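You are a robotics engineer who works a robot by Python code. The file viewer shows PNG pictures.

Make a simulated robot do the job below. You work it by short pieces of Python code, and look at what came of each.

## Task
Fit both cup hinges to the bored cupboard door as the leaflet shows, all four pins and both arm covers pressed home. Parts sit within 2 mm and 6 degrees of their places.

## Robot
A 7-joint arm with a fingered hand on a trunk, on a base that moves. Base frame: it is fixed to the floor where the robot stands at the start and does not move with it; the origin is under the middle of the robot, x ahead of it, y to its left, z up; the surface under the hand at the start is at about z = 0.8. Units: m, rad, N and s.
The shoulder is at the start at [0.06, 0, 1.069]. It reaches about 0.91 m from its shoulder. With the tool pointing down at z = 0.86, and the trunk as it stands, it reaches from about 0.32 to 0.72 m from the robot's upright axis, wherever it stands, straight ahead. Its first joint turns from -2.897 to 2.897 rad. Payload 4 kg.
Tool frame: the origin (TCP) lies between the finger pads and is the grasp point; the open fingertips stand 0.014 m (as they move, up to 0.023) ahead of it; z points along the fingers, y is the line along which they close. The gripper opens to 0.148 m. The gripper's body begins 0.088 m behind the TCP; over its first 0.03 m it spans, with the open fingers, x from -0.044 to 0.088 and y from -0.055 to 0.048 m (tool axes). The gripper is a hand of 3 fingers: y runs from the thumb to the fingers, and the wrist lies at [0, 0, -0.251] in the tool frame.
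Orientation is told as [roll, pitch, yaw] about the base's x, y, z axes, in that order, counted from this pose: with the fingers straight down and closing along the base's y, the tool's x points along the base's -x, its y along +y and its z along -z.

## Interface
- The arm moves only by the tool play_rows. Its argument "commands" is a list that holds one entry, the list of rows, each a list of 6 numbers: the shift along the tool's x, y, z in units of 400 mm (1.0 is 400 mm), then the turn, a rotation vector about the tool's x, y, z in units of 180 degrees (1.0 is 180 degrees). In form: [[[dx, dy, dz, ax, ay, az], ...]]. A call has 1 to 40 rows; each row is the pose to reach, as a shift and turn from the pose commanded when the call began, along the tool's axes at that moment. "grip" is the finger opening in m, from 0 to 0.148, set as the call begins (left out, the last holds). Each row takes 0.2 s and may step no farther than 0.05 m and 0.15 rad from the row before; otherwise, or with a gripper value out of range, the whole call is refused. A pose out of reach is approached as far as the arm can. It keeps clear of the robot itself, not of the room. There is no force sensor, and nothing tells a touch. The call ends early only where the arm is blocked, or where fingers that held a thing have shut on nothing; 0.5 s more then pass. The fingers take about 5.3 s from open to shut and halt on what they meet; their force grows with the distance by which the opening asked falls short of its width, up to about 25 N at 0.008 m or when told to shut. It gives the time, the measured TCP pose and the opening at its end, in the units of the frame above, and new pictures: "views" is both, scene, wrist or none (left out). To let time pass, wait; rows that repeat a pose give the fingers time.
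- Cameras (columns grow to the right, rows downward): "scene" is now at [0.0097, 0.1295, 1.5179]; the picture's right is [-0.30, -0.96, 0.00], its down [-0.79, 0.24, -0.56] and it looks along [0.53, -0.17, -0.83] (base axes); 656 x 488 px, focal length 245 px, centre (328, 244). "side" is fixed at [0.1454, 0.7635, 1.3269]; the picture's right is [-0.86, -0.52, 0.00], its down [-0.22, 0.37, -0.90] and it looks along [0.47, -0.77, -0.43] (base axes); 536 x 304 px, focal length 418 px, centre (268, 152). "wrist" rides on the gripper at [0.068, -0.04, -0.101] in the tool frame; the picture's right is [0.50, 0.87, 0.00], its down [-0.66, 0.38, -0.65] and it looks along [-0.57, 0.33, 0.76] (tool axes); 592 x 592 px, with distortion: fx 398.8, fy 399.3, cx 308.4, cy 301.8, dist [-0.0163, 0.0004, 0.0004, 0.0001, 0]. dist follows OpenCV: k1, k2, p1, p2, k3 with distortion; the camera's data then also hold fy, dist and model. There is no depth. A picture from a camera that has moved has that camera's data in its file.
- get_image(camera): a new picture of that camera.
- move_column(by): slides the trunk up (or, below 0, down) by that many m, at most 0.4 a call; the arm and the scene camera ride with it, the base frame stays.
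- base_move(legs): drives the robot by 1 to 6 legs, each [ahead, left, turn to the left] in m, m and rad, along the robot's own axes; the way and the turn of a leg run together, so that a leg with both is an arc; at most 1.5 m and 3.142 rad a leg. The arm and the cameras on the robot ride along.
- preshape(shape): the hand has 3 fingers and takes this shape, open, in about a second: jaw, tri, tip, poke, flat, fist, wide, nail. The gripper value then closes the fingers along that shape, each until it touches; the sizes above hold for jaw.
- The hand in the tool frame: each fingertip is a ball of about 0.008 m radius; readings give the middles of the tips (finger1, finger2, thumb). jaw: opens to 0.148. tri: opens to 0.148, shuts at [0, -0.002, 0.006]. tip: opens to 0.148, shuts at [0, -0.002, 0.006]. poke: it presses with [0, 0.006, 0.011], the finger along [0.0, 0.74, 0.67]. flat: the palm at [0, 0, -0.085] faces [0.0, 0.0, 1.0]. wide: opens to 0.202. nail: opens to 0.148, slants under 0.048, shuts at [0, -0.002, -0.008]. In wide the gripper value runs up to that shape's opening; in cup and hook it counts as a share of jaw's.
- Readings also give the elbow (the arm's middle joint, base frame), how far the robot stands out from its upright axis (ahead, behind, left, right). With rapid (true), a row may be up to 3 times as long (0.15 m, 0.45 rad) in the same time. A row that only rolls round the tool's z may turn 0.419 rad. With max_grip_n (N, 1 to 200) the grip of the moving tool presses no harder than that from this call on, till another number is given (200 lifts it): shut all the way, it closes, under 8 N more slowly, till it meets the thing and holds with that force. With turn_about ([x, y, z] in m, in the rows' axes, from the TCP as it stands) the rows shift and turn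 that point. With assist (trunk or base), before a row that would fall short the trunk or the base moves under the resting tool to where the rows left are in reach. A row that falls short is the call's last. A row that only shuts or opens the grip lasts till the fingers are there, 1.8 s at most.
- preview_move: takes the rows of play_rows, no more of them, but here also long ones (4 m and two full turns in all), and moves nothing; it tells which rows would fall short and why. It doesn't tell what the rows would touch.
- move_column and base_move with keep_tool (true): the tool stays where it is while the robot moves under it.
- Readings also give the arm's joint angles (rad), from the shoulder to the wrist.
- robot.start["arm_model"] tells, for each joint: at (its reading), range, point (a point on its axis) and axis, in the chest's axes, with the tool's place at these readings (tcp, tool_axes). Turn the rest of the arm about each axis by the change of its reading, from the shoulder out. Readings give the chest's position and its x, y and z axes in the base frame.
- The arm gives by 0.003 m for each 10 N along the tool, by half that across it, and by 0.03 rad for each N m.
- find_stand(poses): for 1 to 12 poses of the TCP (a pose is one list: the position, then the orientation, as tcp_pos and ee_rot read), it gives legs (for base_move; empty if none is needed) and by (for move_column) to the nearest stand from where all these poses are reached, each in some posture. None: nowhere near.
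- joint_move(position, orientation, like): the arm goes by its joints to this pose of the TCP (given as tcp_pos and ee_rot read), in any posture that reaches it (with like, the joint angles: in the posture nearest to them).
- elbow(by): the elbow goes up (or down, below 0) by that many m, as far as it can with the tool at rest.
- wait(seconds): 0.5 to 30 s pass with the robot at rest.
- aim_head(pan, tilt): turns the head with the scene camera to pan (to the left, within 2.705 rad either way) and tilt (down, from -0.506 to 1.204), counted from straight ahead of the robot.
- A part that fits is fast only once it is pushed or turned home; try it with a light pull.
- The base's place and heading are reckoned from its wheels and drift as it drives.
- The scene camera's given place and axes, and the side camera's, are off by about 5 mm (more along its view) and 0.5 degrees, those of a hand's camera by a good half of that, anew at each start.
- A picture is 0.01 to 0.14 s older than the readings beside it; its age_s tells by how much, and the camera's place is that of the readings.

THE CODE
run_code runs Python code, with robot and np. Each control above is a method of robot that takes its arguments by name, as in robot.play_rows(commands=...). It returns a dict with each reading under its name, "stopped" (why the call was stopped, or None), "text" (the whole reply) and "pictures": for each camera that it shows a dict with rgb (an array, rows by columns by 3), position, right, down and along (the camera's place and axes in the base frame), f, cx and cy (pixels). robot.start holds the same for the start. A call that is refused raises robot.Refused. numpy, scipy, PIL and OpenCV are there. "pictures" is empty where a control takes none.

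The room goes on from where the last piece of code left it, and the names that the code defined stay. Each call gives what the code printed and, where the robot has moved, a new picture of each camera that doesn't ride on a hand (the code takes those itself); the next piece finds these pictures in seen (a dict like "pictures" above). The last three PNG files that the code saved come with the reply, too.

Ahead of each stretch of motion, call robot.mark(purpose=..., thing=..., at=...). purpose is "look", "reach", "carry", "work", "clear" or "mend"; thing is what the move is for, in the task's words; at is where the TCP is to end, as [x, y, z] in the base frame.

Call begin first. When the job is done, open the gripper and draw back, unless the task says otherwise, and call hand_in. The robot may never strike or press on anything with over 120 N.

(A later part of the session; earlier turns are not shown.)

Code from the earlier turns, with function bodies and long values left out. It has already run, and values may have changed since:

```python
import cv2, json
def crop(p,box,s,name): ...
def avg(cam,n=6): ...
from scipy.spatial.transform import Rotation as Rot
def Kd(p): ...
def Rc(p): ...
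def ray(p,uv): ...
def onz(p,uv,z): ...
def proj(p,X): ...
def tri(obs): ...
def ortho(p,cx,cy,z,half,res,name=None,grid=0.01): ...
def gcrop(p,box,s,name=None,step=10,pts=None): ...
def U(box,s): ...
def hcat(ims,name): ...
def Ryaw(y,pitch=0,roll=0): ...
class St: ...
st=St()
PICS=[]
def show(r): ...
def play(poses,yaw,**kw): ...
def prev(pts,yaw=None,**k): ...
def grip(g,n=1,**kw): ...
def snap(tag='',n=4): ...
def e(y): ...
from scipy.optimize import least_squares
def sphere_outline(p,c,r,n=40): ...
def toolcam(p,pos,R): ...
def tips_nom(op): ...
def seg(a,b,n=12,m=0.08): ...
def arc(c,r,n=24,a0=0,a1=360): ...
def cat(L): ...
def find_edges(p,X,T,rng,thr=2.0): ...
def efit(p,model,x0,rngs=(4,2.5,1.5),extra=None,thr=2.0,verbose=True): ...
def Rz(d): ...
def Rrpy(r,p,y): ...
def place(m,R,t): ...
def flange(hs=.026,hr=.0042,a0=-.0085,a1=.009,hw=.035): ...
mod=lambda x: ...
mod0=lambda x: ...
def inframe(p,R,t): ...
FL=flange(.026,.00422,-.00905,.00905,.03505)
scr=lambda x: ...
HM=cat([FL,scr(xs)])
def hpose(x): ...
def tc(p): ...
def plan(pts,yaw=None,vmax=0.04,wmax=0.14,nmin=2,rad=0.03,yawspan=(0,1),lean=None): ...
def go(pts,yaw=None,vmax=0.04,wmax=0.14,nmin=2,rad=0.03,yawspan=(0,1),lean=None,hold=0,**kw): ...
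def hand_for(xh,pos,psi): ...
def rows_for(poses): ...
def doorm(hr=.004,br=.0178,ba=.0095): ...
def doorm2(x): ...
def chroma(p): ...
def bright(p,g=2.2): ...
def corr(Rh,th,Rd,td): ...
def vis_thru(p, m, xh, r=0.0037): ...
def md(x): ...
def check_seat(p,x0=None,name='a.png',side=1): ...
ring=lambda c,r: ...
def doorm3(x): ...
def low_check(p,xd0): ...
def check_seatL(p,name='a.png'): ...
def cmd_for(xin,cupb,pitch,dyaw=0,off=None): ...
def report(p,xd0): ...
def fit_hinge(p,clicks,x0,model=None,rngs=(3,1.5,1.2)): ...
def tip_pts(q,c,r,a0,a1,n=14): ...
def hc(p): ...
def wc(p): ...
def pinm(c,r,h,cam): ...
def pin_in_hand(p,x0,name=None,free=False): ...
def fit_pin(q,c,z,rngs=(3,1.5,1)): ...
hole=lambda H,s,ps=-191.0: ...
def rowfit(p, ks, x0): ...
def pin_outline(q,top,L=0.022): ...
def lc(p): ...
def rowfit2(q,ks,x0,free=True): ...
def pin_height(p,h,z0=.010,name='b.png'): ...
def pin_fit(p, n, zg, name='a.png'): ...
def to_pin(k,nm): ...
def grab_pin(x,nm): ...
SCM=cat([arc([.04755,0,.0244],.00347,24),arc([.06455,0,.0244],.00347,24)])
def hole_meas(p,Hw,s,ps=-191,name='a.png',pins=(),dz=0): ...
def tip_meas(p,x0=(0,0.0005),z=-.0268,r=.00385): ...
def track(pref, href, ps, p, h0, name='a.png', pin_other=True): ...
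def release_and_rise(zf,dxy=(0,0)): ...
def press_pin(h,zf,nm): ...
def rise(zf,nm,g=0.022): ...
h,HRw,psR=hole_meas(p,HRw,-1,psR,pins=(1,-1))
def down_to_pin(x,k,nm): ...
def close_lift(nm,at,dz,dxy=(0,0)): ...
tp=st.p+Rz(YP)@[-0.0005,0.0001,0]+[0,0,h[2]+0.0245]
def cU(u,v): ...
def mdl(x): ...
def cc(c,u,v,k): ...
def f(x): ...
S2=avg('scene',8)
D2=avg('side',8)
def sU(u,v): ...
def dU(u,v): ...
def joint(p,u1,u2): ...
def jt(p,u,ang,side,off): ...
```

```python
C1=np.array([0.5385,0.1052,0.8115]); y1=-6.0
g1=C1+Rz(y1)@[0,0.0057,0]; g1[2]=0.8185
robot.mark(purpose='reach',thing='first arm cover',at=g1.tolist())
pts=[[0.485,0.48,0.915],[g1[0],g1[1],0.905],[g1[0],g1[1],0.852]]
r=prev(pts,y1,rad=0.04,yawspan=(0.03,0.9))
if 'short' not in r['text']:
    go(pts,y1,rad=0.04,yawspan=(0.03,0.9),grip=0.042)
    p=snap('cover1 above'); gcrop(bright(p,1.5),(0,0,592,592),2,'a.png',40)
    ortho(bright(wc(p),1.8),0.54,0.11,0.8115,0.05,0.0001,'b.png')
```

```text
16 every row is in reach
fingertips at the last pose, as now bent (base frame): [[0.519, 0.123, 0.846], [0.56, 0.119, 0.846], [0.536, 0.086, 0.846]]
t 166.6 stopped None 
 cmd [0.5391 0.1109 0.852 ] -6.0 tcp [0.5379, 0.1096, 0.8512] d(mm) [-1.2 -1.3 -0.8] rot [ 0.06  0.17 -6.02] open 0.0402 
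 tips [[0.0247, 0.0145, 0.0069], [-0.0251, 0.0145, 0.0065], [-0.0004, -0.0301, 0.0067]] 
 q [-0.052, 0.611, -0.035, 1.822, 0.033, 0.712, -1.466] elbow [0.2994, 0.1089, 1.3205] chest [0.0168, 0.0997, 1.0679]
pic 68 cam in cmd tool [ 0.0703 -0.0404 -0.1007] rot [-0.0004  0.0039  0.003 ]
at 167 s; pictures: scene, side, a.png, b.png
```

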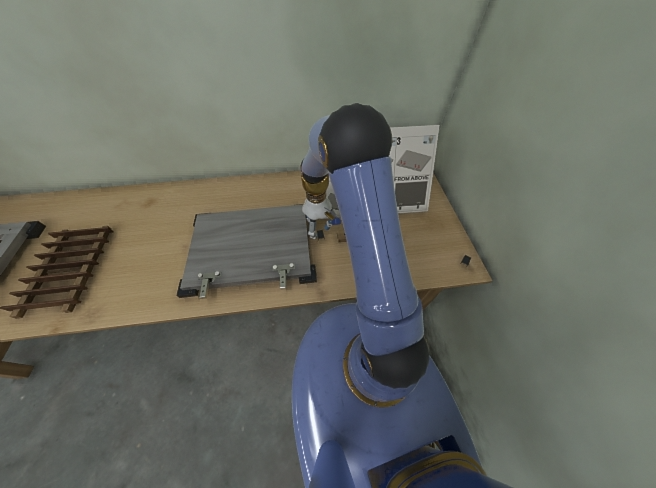

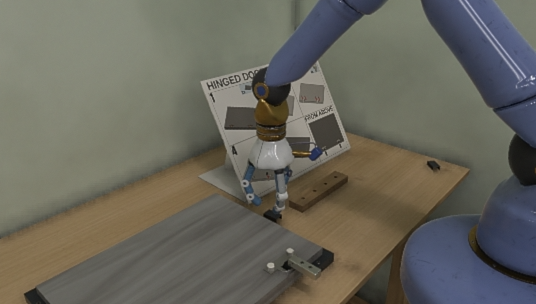

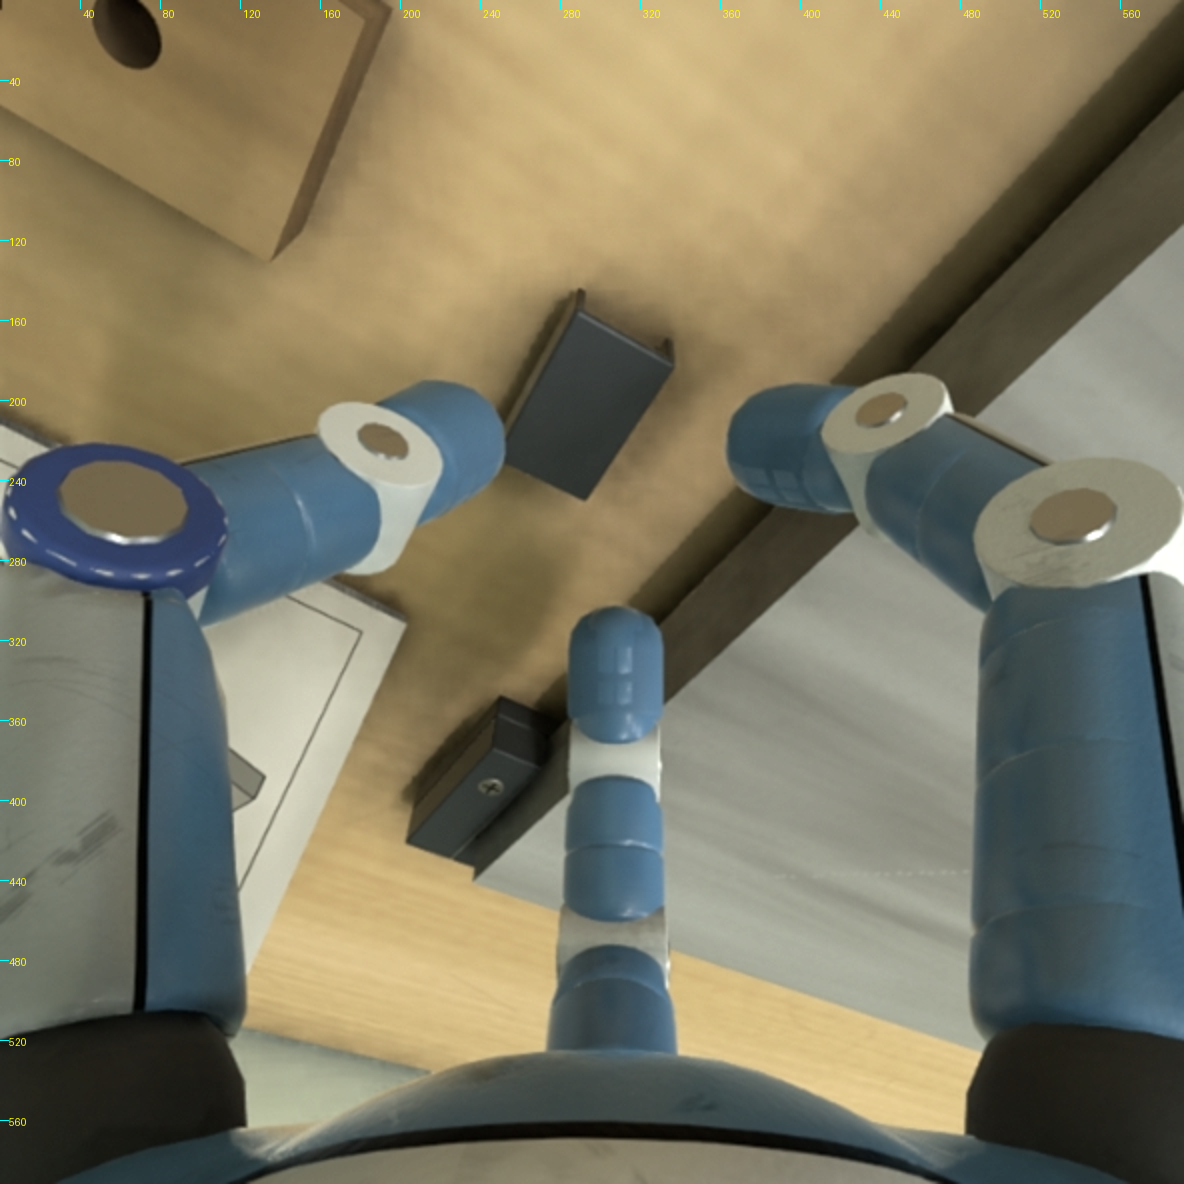

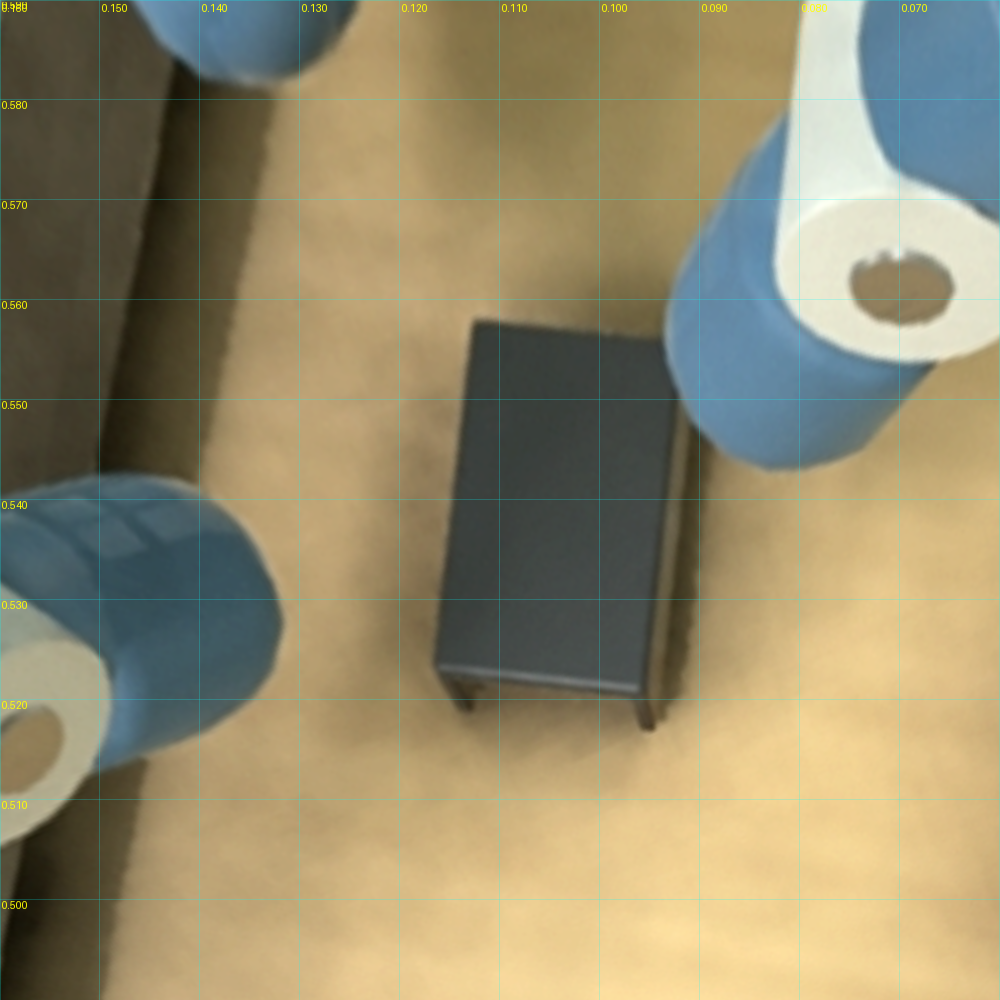

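```python
pc0=p
def cover_model(L=.036,Wd=.0206,H=.0115,t=.0015,legs=True):
    a,b=L/2,Wd/2
    parts=[seg([-a,b,0],[a,b,0],24),seg([a,-b,0],[a,b,0],14),seg([-a,-b+t,-t],[-a,b-t-.003,-t],12,.12),seg([-a,-b,-H],[a,-b,-H],24)]
    if legs: parts+=[seg([-a,b,-H],[-a,b,0],7,.15),seg([-a,-b+t,-H],[-a,-b+t,-t],6,.15),seg([-a,-b,-H],[-a,-b+t,-H],2,.35),seg([-a,b-t,-H],[-a,b,-H],2,.35),seg([-a,b-t,-H],[-a+.003,b-t,-H],3,.25)]
    return cat(parts)
def fmask(p,k=7):
    a=p['rgb'].astype(float); return cv2.dilate(((a[...,2]-a[...,0])>14).astype(np.uint8),np.ones((k,k),np.uint8))>0
def vis(p,q,m,R,t,mask=None):
    uv=proj(q,place(m,R,t)[0]); ui=np.clip(uv.round().astype(int),0,591); M=fmask(p) if mask is None else mask
    return ~M[ui[:,1],ui[:,0]]
q=wc(p); x0=[.5392,.1045,.8115,-6.5,.036,.0206,.0115,.0015]
k=vis(p,q,cover_model(),Rz(x0[3]),x0[:3])
def md(x):
    m=cover_model(*x[4:]); return place((m[0][k],m[1][k]),Rz(x[3]),x[:3])
x,_=efit(q,md,x0,(2,1.5,1),extra=lambda x:[(x[2]-x[6]-.8)*3000]); print(x*1000)
gcrop(bright(p,2),(240,130,350,260),9,'a.png',10,proj(q,md(x)[0]))
E1=onz(q,(1184/2,226/2),.836);E2=onz(q,(670/2,702/2),.836); d=(E2-E1)/np.linalg.norm(E2-E1); print('door edge dir',np.degrees(np.arctan2(d[1],d[0])),'dist from cover',np.cross(d,x[:3]-E1)[2])
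gcrop(bright(p,2.5),(275,135,345,195),16,'b.png',5)
```

```text
fit n 92 / 93 med|r| 0.037 extra [-0.]
[  539.4028   104.1877   811.3577 -6388.4743    35.4922    21.3576    11.3577     1.5525]
door edge dir -10.914972609851986 dist from cover -0.047916898900928685
at 167 s; pictures: a.png, b.png
```

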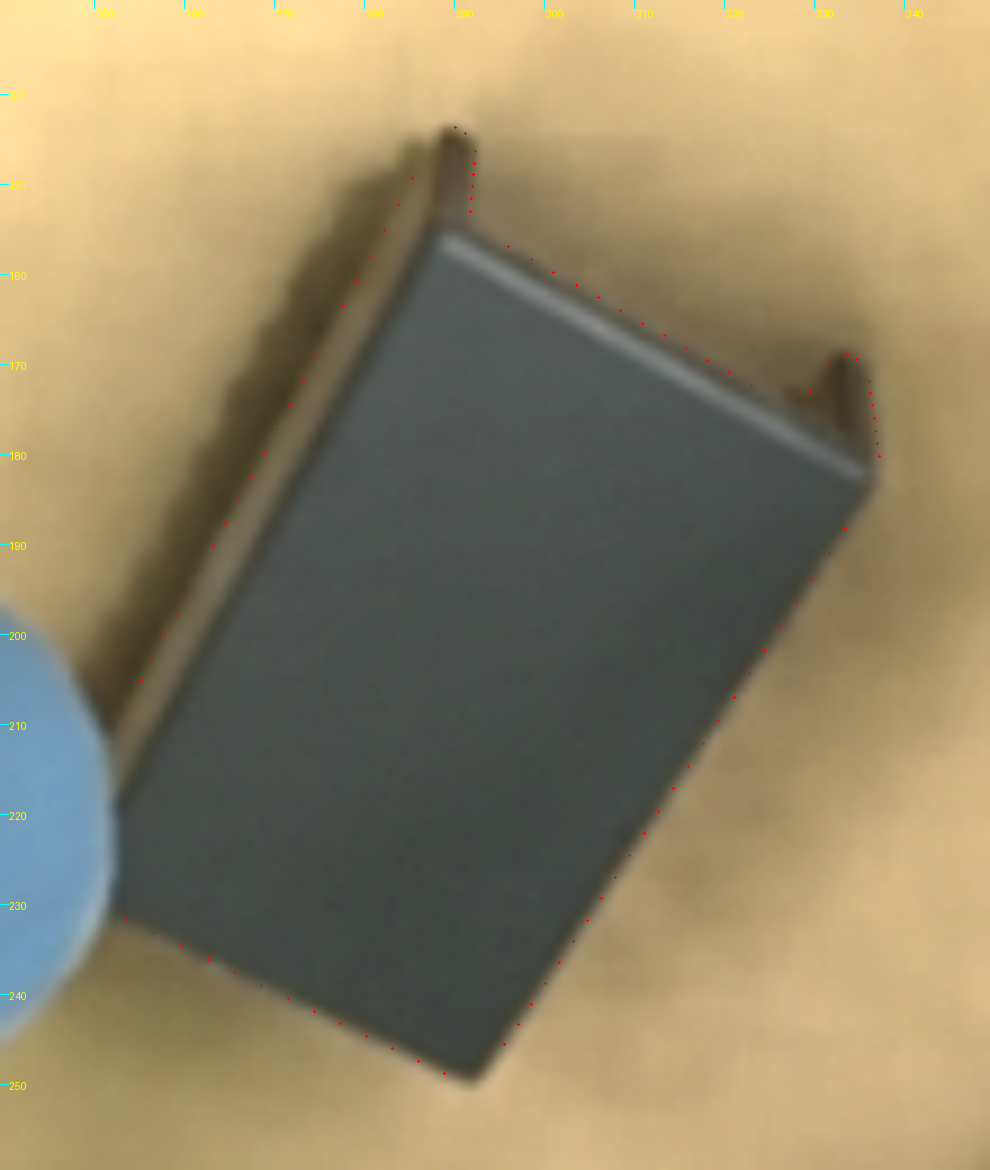

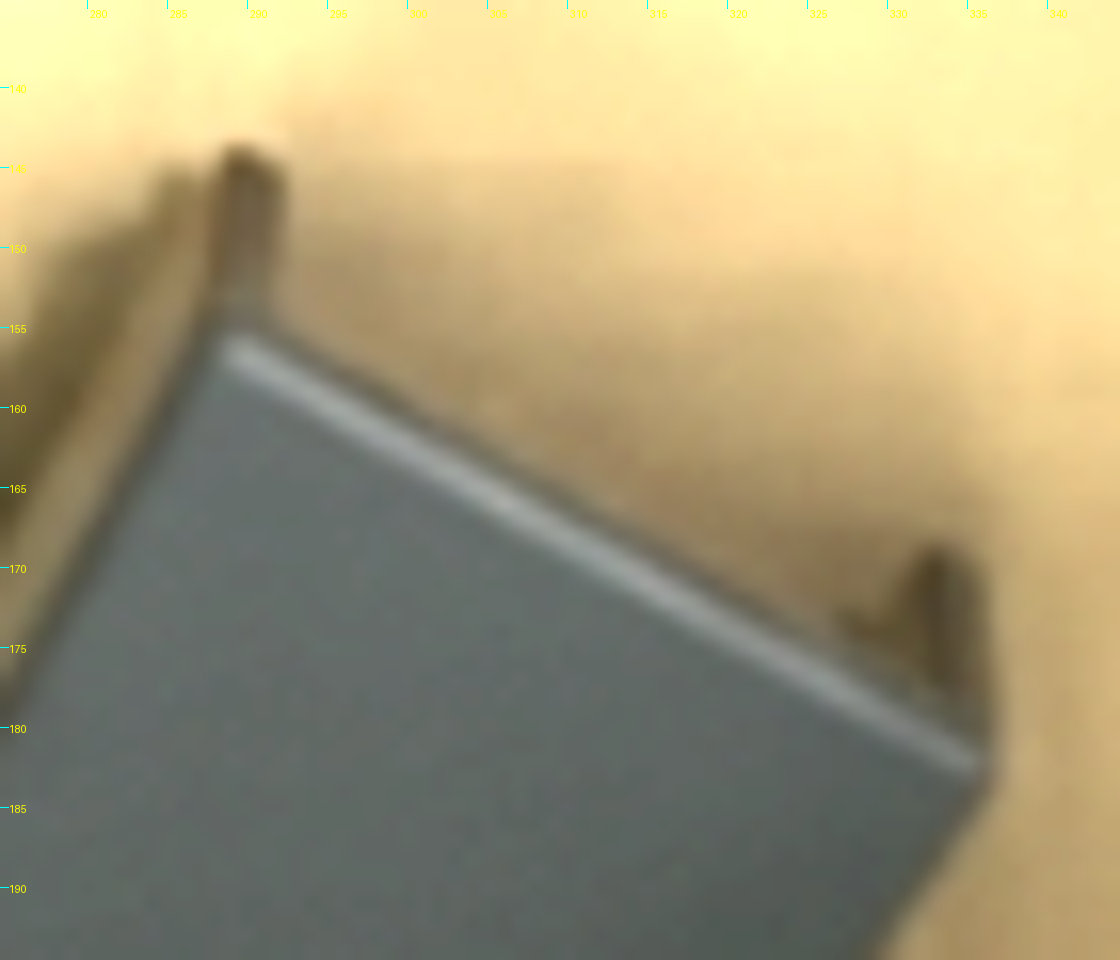

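```python
CD=(.0355,.0213,.0114,.0015); CM=cover_model(*CD)
C1=x[:3].copy(); y1=x[3]
g1=C1+Rz(y1)@[0,0.0058,0]; g1[2]=0.8180
go([g1],y1,vmax=0.008)
p=snap('cover1 pre'); q=wc(p)
k=vis(p,q,CM,Rz(y1),C1); m=(CM[0][k],CM[1][k])
x,_=efit(q,lambda x:place(m,Rz(x[3]),x[:3]),[*C1,y1],(4,2,1.2)); print(x, 'in hand',Rz(y1).T@(x[:3]-st.p)*1000)
gcrop(bright(p,1.6),(180,160,440,380),4,'a.png',10,proj(q,place(m,Rz(x[3]),x[:3])[0]))
```

```text
t 168.4 stopped None 
 cmd [0.54  0.11  0.818] -6.39 tcp [0.5395, 0.1079, 0.8187] d(mm) [-0.5 -2.1  0.7] rot [ 0.06  0.17 -6.19] open 0.0402 
 tips [[0.0247, 0.0145, 0.0069], [-0.0251, 0.0145, 0.0065], [-0.0004, -0.0301, 0.0067]] 
 q [-0.044, 0.682, -0.03, 1.822, 0.031, 0.641, -1.47] elbow [0.3191, 0.1059, 1.3076] chest [0.0169, 0.0997, 1.0679]
pic 69 cam in cmd tool [ 0.0696 -0.0418 -0.1012] rot [-0.0008  0.0036 -0.0043]
  fit n 85 / 94 med|r| 0.083 extra []
[ 0.5395  0.1049  0.8108 -6.3945] in hand [ 0.0436 -5.0871 -7.2312]
at 168 s; pictures: scene, side, a.png
```

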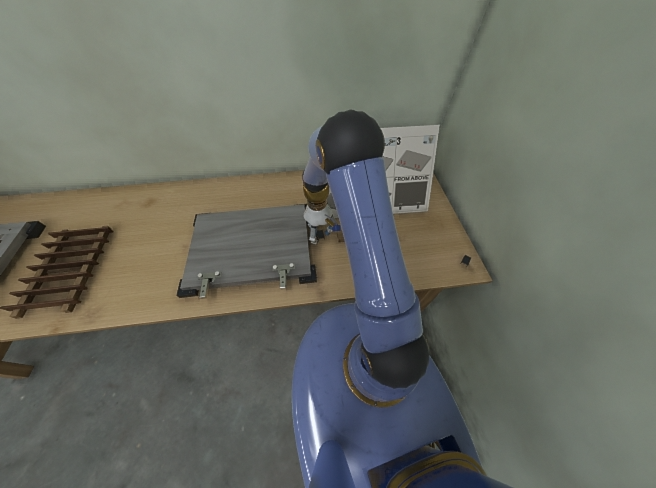

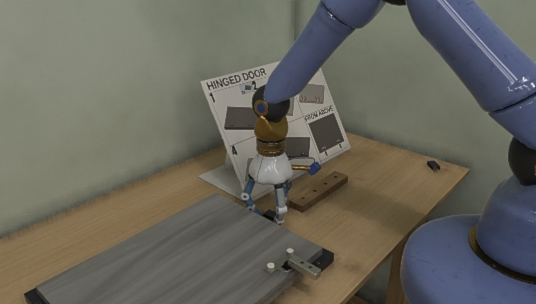

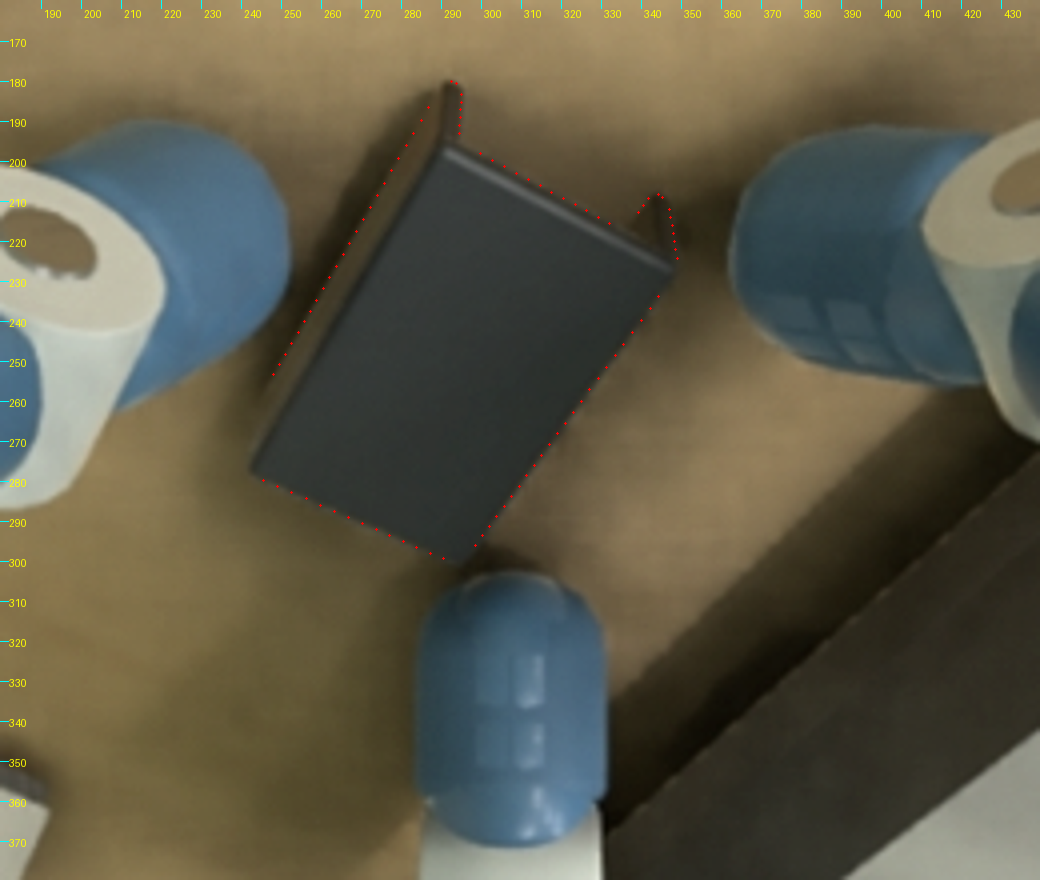

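```python
go([st.p+Rz(y1)@[0,0.0006,-0.002]],vmax=0.002)
grip(0.0,max_grip_n=8)
def cover_in(p,q,x0,R0_,name='a.png',free_tilt=True,rngs=(5,2.5,1.2)):
    k=vis(p,q,CM,R0_,x0); m=(CM[0][k],CM[1][k])
    Rf=lambda x:R0_@Rot.from_euler('xyz',x[3:6],degrees=True).as_matrix()
    x,_=efit(q,lambda x:place(m,Rf(x),x[:3]),[*x0,0,0,0],rngs,extra=lambda x:x[3:5]*(0.05 if free_tilt else 10))
    if name: gcrop(bright(p,1.6),(180,150,440,370),4,name,10,proj(q,place(m,Rf(x),x[:3])[0]))
    print('cover',x[:3]*1000,'rpy',Rot.from_matrix(Rf(x)).as_euler('xyz',degrees=True))
    return Rf(x),x[:3]
p=snap('cover1 gripped'); Rch,tch=cover_in(p,hc(p),np.array([0,-.0055,-.006]),np.eye(3))
```

```text
t 169.1 stopped None 
 cmd [0.5401 0.1105 0.816 ] -6.39 tcp [0.5398, 0.109, 0.8164] d(mm) [-0.3 -1.5  0.4] rot [ 0.06  0.06 -6.19] open 0.0402 
 tips [[0.0247, 0.0145, 0.0069], [-0.0251, 0.0145, 0.0065], [-0.0004, -0.0301, 0.0067]] 
 q [-0.044, 0.686, -0.028, 1.822, 0.031, 0.635, -1.468] elbow [0.3207, 0.1073, 1.3035] chest [0.0169, 0.0997, 1.0679]
t 170.5 stopped None 
 cmd [0.5401 0.1105 0.816 ] -6.39 tcp [0.5398, 0.1091, 0.8163] d(mm) [-0.3 -1.4  0.3] rot [ 0.06  0.06 -6.19] open 0.0268 
 tips [[0.0151, 0.0109, 0.005], [-0.0138, 0.0099, 0.0042], [0.0006, -0.0228, 0.0054]] 
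 q [-0.044, 0.688, -0.028, 1.822, 0.031, 0.635, -1.468] elbow [0.3207, 0.1073, 1.3035] chest [0.0169, 0.0997, 1.0679]
pic 70 cam in cmd tool [ 0.0686 -0.0422 -0.1027] rot [ 0.0017  0.0031 -0.0054]
  fit n 38 / 65 med|r| 0.143 extra [-0.02  0.32]
cover [ 1.4875 -4.9514 -6.6983] rpy [-0.4673  6.3002  1.3897]
at 171 s; pictures: scene, side, a.png
```

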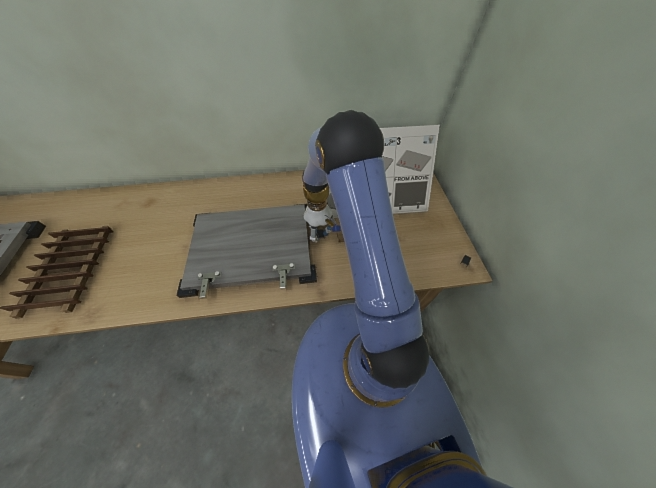

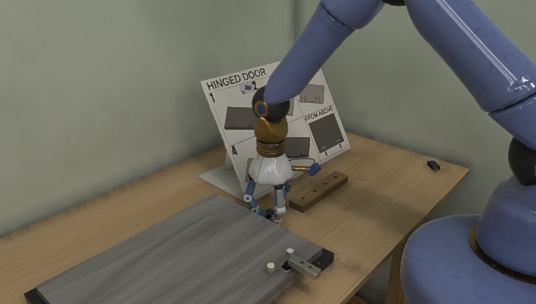

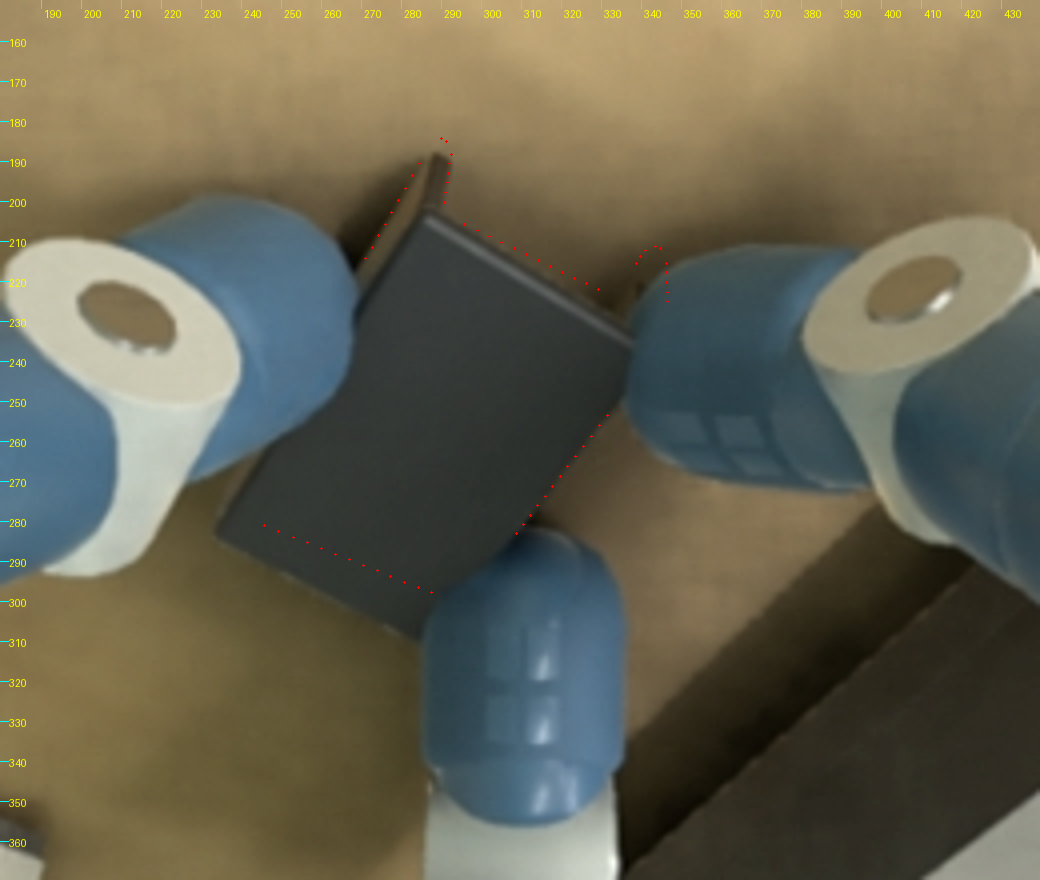

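```python
Rch,tch=cover_in(p,hc(p),np.array([0.003,-.0055,-.004]),Rz(1.5),'b.png')
AC=0.054
TR=np.array(HRw)+AC*e(psR)+[0,0,0.025]; print('target',TR,psR)
yc=Rot.from_matrix(Rch).as_euler('xyz',degrees=True)
assert abs(yc).max()<6 and abs(tch[2]+.004)<.003
yw=psR+180-yc[2]; tp=TR-Rz(yw)@tch
robot.mark(purpose='carry',thing='first arm cover',at=tp.tolist())
s0=st.p.copy()
poses=[(s0+[0,0,z],st.R) for z in (.003,.010,.020,.032)]
sv=(st.p,); st.p=poses[-1][0]
ps2,_=plan([[s0[0],s0[1],0.895],[tp[0],tp[1],0.905],tp+[0,0,0.020]],yw,vmax=0.035,rad=0.035)
st.p=sv[0]
play(poses+ps2[1:],yw)
p=snap('cover1 hover'); Rch,tch=cover_in(p,hc(p),tch,Rch)
gcrop(bright(p,1.3),(0,0,592,592),2,'c.png',40)
```

```text
fit n 53 / 58 med|r| 0.239 extra [0.46 0.2 ]
cover [ 1.7011 -7.3124 -1.9228] rpy [9.1952 3.9205 2.4504]
target [0.3788 0.2675 0.8613] -191.270796097643
Traceback (most recent call last):
  File "code103", line 5, in <module>
    assert abs(yc).max()<6 and abs(tch[2]+.004)<.003
           ^^^^^^^^^^^^^^^^^^^^^^^^^^^^^^^^^^^^^^^^^
AssertionError
at 171 s; pictures: b.png
```

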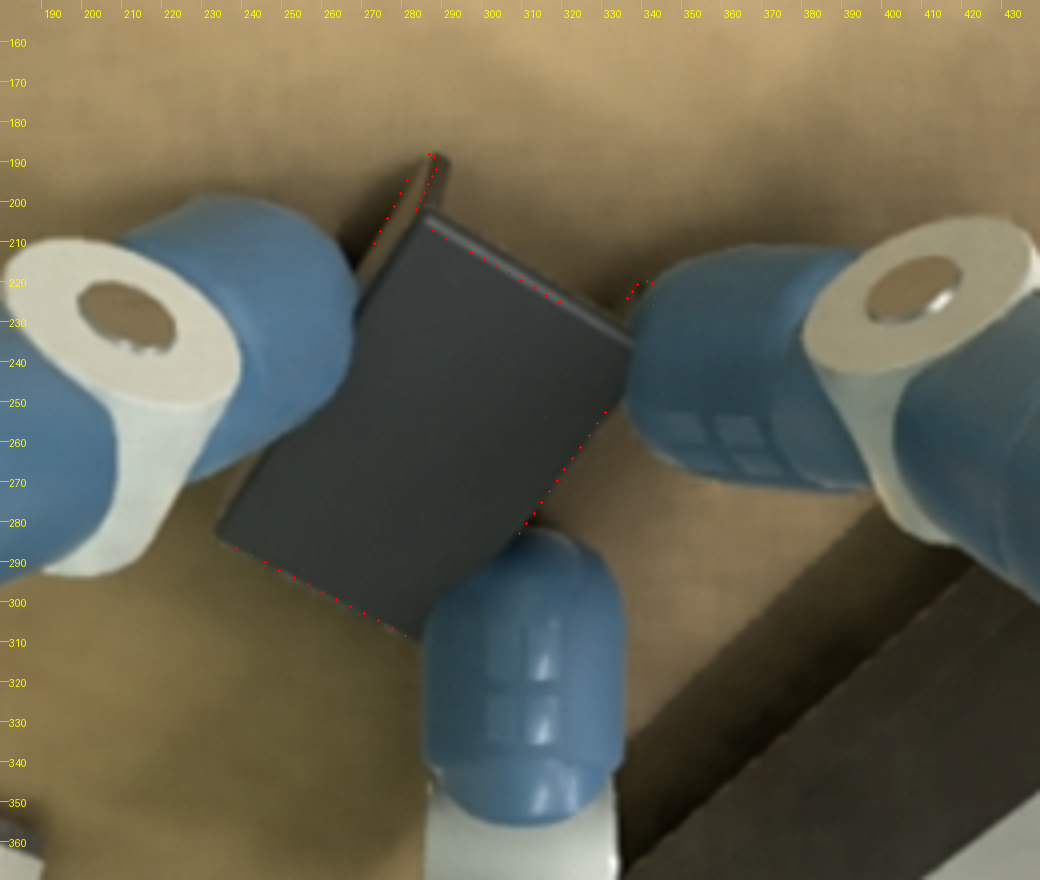

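```python
pr_=PICS[69]; qr=wc(pr_); xr=np.array([0.5395,0.1049,0.8108,-6.3945])
k=vis(pr_,qr,CM,Rz(xr[3]),xr[:3]); m=(CM[0][k],CM[1][k])
xr,_=efit(qr,lambda x:place(m,Rz(x[3]),x[:3]),xr,(1.5,1.2))
qq=inframe(qr,Rz(xr[3]),xr[:3])
a,b=CD[0]/2,CD[1]/2
ex=cat([seg([-a+.0005,-b,0],[-a+.0005,b,0],16),seg([-a,-b,0],[a,-b,0],24)])
uv,n,ok=find_edges(qq,*ex,1.5); Xe=np.array([onz(qq,u,0) for u in uv]); print('highlight x',np.median(Xe[:16,0])+a,'side y',np.median(Xe[16:,1])+b)
hx=np.median(Xe[:16,0]); sy=np.median(Xe[16:,1])
H_,t_=CD[2],CD[3]
CM=cat([seg([-a,b,0],[a,b,0],30),seg([a,-b,0],[a,b,0],18),seg([hx,-b,0],[hx,b,0],18),seg([-a,sy,0],[a,sy,0],30,.04),seg([-a,-b,-H_],[a,-b,-H_],30,.04),seg([-a,b,-H_],[-a,b,0],7,.15),seg([-a,-b+t_,-H_],[-a,-b+t_,-t_],8,.15),seg([-a,-b,-H_],[-a,-b+t_,-H_],3,.35),seg([-a,b-t_,-H_],[-a,b,-H_],2,.35),seg([-a,b-t_,-H_],[-a+.003,b-t_,-H_],3,.25)])
def fmask(p,k=7):
    a=p['rgb'].astype(float); return cv2.dilate(((a[...,2]-a[...,0])>9).astype(np.uint8),np.ones((k,k),np.uint8))>0
def cover_init(p,box,s,pts,lines):
    q=hc(p); cv=lambda u:np.array([box[0]+(u[0]+.5)/s-.5,box[1]+(u[1]+.5)/s-.5])
    def f(x):
        R=Rot.from_euler('xyz',x[3:],degrees=True).as_matrix(); r=[]
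        for X,u in pts: r+=list(proj(q,R@np.array(X)+x[:3])[0]-cv(u))
        for A,B,u in lines:
            a_,b_=proj(q,np.array([A,B])@R.T+x[:3]); d=(b_-a_)/np.linalg.norm(b_-a_); w=cv(u)-a_; r.append(d[0]*w[1]-d[1]*w[0])
        return np.r_[r,x[3:5]*0.03]
    s_=least_squares(f,[0,-.005,-.004,0,0,0],x_scale='jac'); print('init',s_.x[:3]*1000,s_.x[3:],abs(s_.fun).max())
    return Rot.from_euler('xyz',s_.x[3:],degrees=True).as_matrix(),s_.x[:3]
Ri,ti=cover_init(p,(180,150),4,[((-a,-b,-H_),(434,151)),((-a,-b,0),(423,215)),((a,-b,0),(212,539))],
  [((a,-b,0),(a,b,0),(415,637)),((-a,b,0),(a,b,0),(602,418)),((-a,b,0),(a,b,0),(525,526)),((hx,-b,0),(hx,b,0),(615,343))])
Rch,tch=cover_in(p,hc(p),ti,Ri,'b.png',rngs=(1.5,1.2,1.0))
```

```text
fit n 89 / 94 med|r| 0.097 extra []
highlight x 0.0001748020747861269 side y -0.00020224240422906867
init [ 2.5831 -6.272  -4.3337] [ 3.0967  0.0532 -2.5115] 1.3756237319385605
  fit n 83 / 84 med|r| 0.177 extra [0.04 0.05]
cover [ 2.2366 -6.5882 -3.6729] rpy [ 3.8574  1.0523 -2.2206]
at 171 s; pictures: b.png
```

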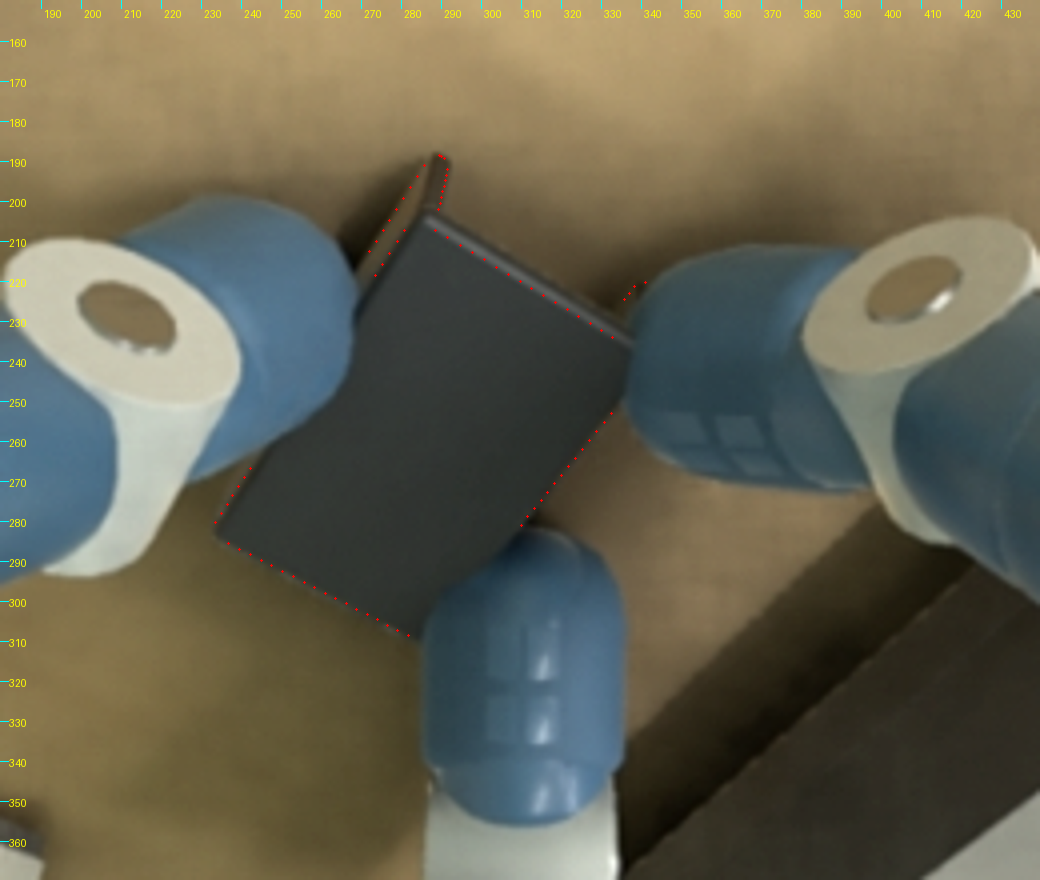

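```python
Rch=Rot.from_euler('xyz',[3.4,0.5,-2.3],degrees=True).as_matrix(); tch=np.array([2.4,-6.4,-4.0])/1000
def hand_for(Rc_,tc_,Rd,td,yaw_near):
    RH=Rd@Rc_.T; eu=Rot.from_matrix(RH).as_euler('xyz',degrees=True)
    return td-RH@tc_, yaw_near+((eu[2]-yaw_near+180)%360-180), eu[:2]
TR=np.array([0.3788,0.2675,0.8625])
tp,yw,ln=hand_for(Rch,tch,Rz(psR+180),TR,-10); print(tp,yw,ln)
robot.mark(purpose='carry',thing='first arm cover',at=tp.tolist())
s0=st.p.copy()
poses=[(s0+[0,0,z],st.R) for z in (.003,.010,.020,.032)]
st.p=poses[-1][0]
ps2,_=plan([[s0[0],s0[1],0.895],[tp[0],tp[1],0.91],tp+[0,0,0.021]],yw,vmax=0.035,rad=0.035,lean=ln)
st.p=s0
play(poses+ps2[1:],yw)
p=snap('cover1 hover'); Rch,tch=cover_in(p,hc(p),tch,Rch,rngs=(2,1.5,1.0))
gcrop(bright(p,1.3),(0,0,592,592),2,'c.png',40)
```

```text
[0.3774 0.2744 0.8661] -8.945147096260342 [-3.4174 -0.3623]
t 173.9 stopped None 
 cmd [0.3774 0.2744 0.8871] -8.95 tcp [0.378, 0.2736, 0.8869] d(mm) [ 0.6 -0.8 -0.2] rot [-3.61 -0.23 -8.88] open 0.0283 
 tips [[0.0153, 0.0091, 0.0047], [-0.0154, 0.0091, 0.0041], [-0.0004, -0.0244, 0.0064]] 
 q [-0.564, 0.309, 0.0, 2.208, -0.08, 0.665, -0.791] elbow [0.1947, 0.172, 1.3811] chest [0.0167, 0.0998, 1.0678]
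pic 71 cam in cmd tool [ 0.0704 -0.0391 -0.1012] rot [ 0.0033  0.0033 -0.002 ]
  fit n 60 / 79 med|r| 0.054 extra [ 0.11 -0.08]
cover [ 2.5518 -6.6252 -4.2043] rpy [ 5.6949 -1.1756 -1.276 ]
at 174 s; pictures: scene, side, a.png, c.png
```

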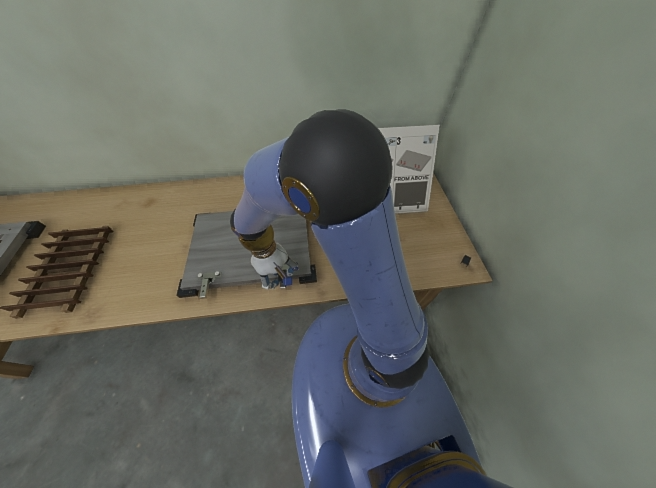

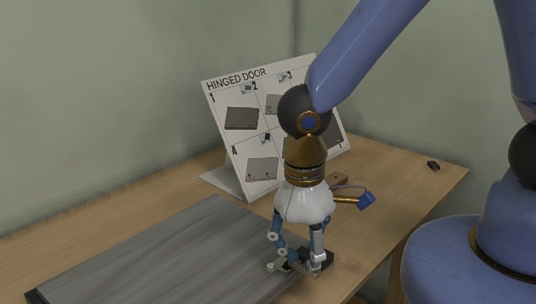

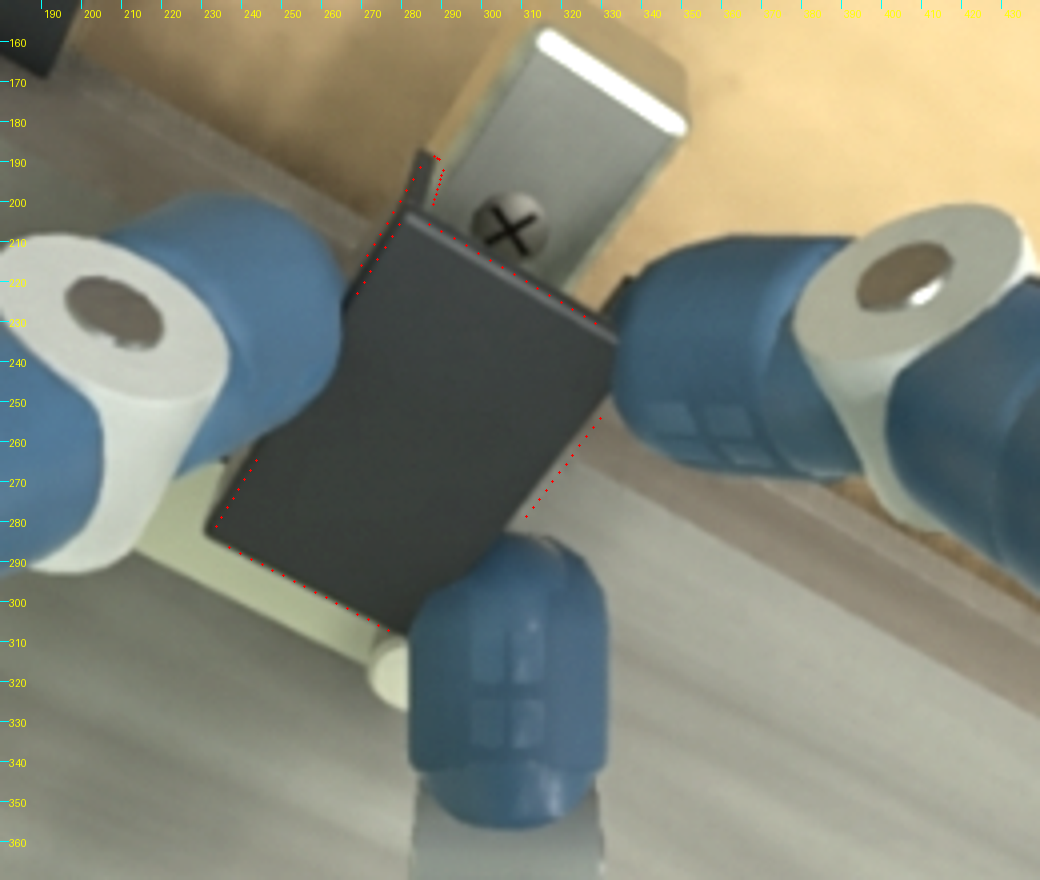

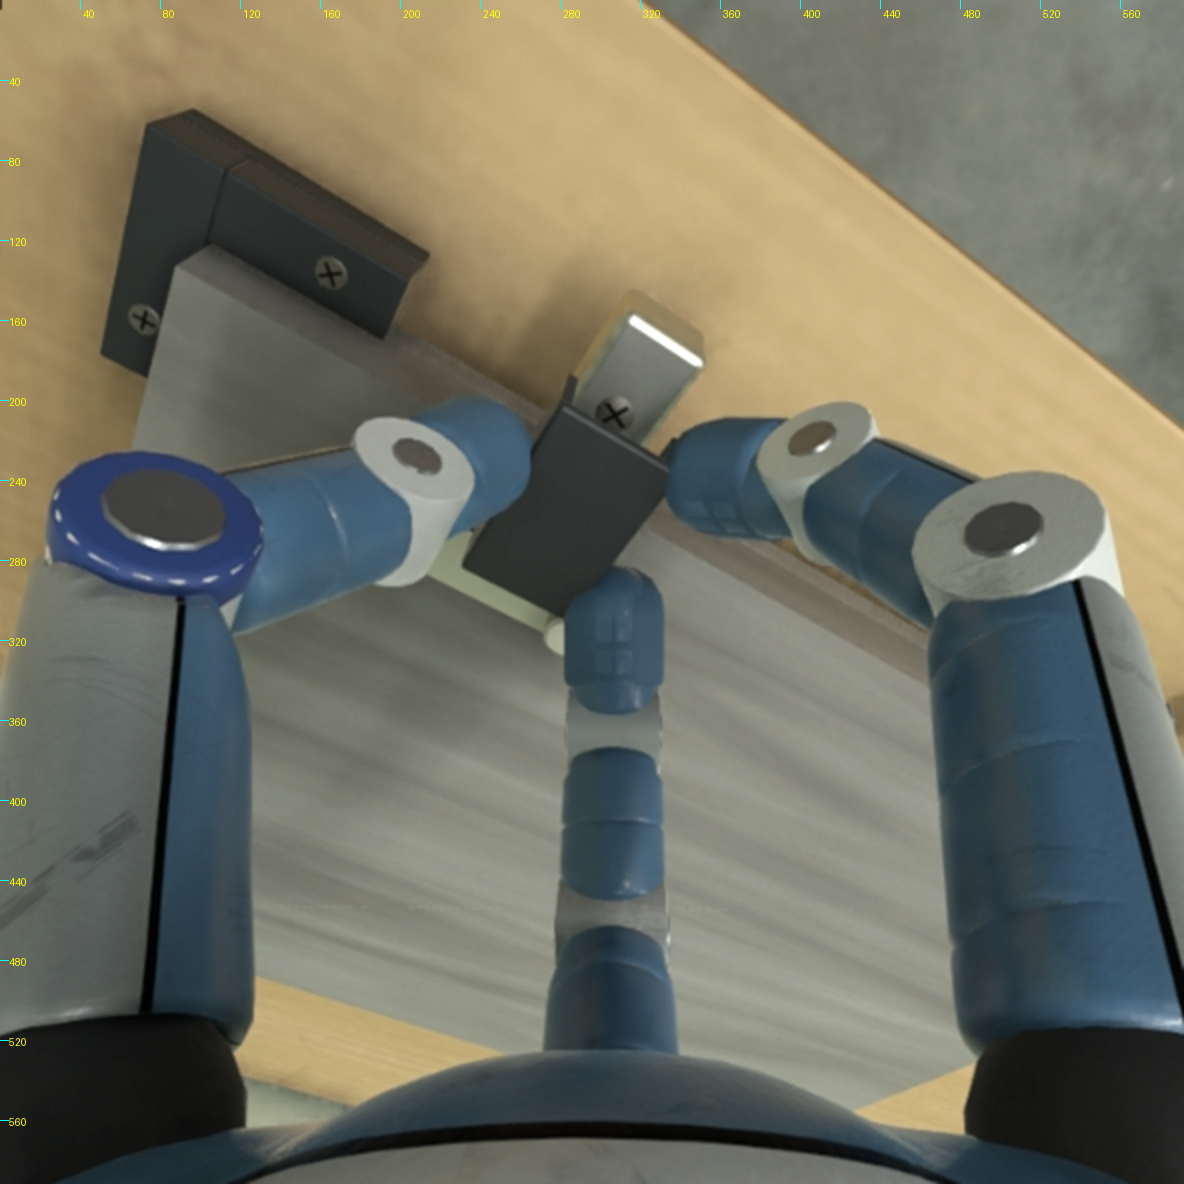

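```python
CMh=CM; CM=cover_model(*CD)
Ri,ti=cover_init(p,(180,150),4,[((-a,-b,-H_),(420,147)),((-a,-b,0),(402,215)),((a,-b,0),(200,534)),((-a,b-t_,-H_),(628,274))],
  [((a,-b,0),(a,b,0),(405,637)),((-a,b,0),(a,b,0),(602,396)),((-a,b,0),(a,b,0),(510,522)),((-a,-b,-t_),(-a,b,-t_),(590,314))])
Rch,tch=cover_in(p,hc(p),ti,Ri,None,rngs=(1.5,1.2,1.0))
gcrop(bright(p,1.3),(220,135,365,325),7,'a.png',10,proj(hc(p),place(CM,Rch,tch)[0]))
print(SCM[0].min(0),SCM[0].max(0),SCM[0].shape); print(HM[0].min(0),HM[0].max(0))
q=wc(p); qh=inframe(q,Rz(psR),np.array([HRw[0],HRw[1],0.8375]))
ims=[ortho(bright(qh,1.3),0.065,0,0.0235,0.025,0.00008,None,0.005)]
for i in (34,43):
    pp=PICS[i]; qq=wc(pp); M=cat([FL,SCM]); 
    xx,_=efit(qq,lambda x:place(M,Rz(x[3]),x[:3]),[*HRw[:2],0.8375,psR],(6,3,1.5)); print(i,xx)
    ims.append(ortho(bright(inframe(qq,Rz(xx[3]),xx[:3]),1.2),0.065,0,0.0235,0.025,0.00008,None,0.005))
hcat(ims,'b.png')
```

```text
init [ 2.6426 -7.5024 -4.0403] [ 3.7597  0.7189 -1.7601] 1.1961745236916173
  fit n 46 / 50 med|r| 0.08 extra [-0.01  0.05]
cover [ 2.6913 -7.8034 -3.6393] rpy [ 3.5177  1.8077 -2.5078]
[ 0.0441 -0.0035  0.0244] [0.068  0.0035 0.0244] (48, 3)
[-0.0091 -0.035   0.    ] [0.0683 0.035  0.0233]
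  fit n 159 / 174 med|r| 0.116 extra []
34 [   0.4323    0.2567    0.8364 -191.1032]
  fit n 135 / 174 med|r| 0.105 extra []
43 [   0.4318    0.2569    0.8363 -191.2511]
at 174 s; pictures: a.png, b.png
```

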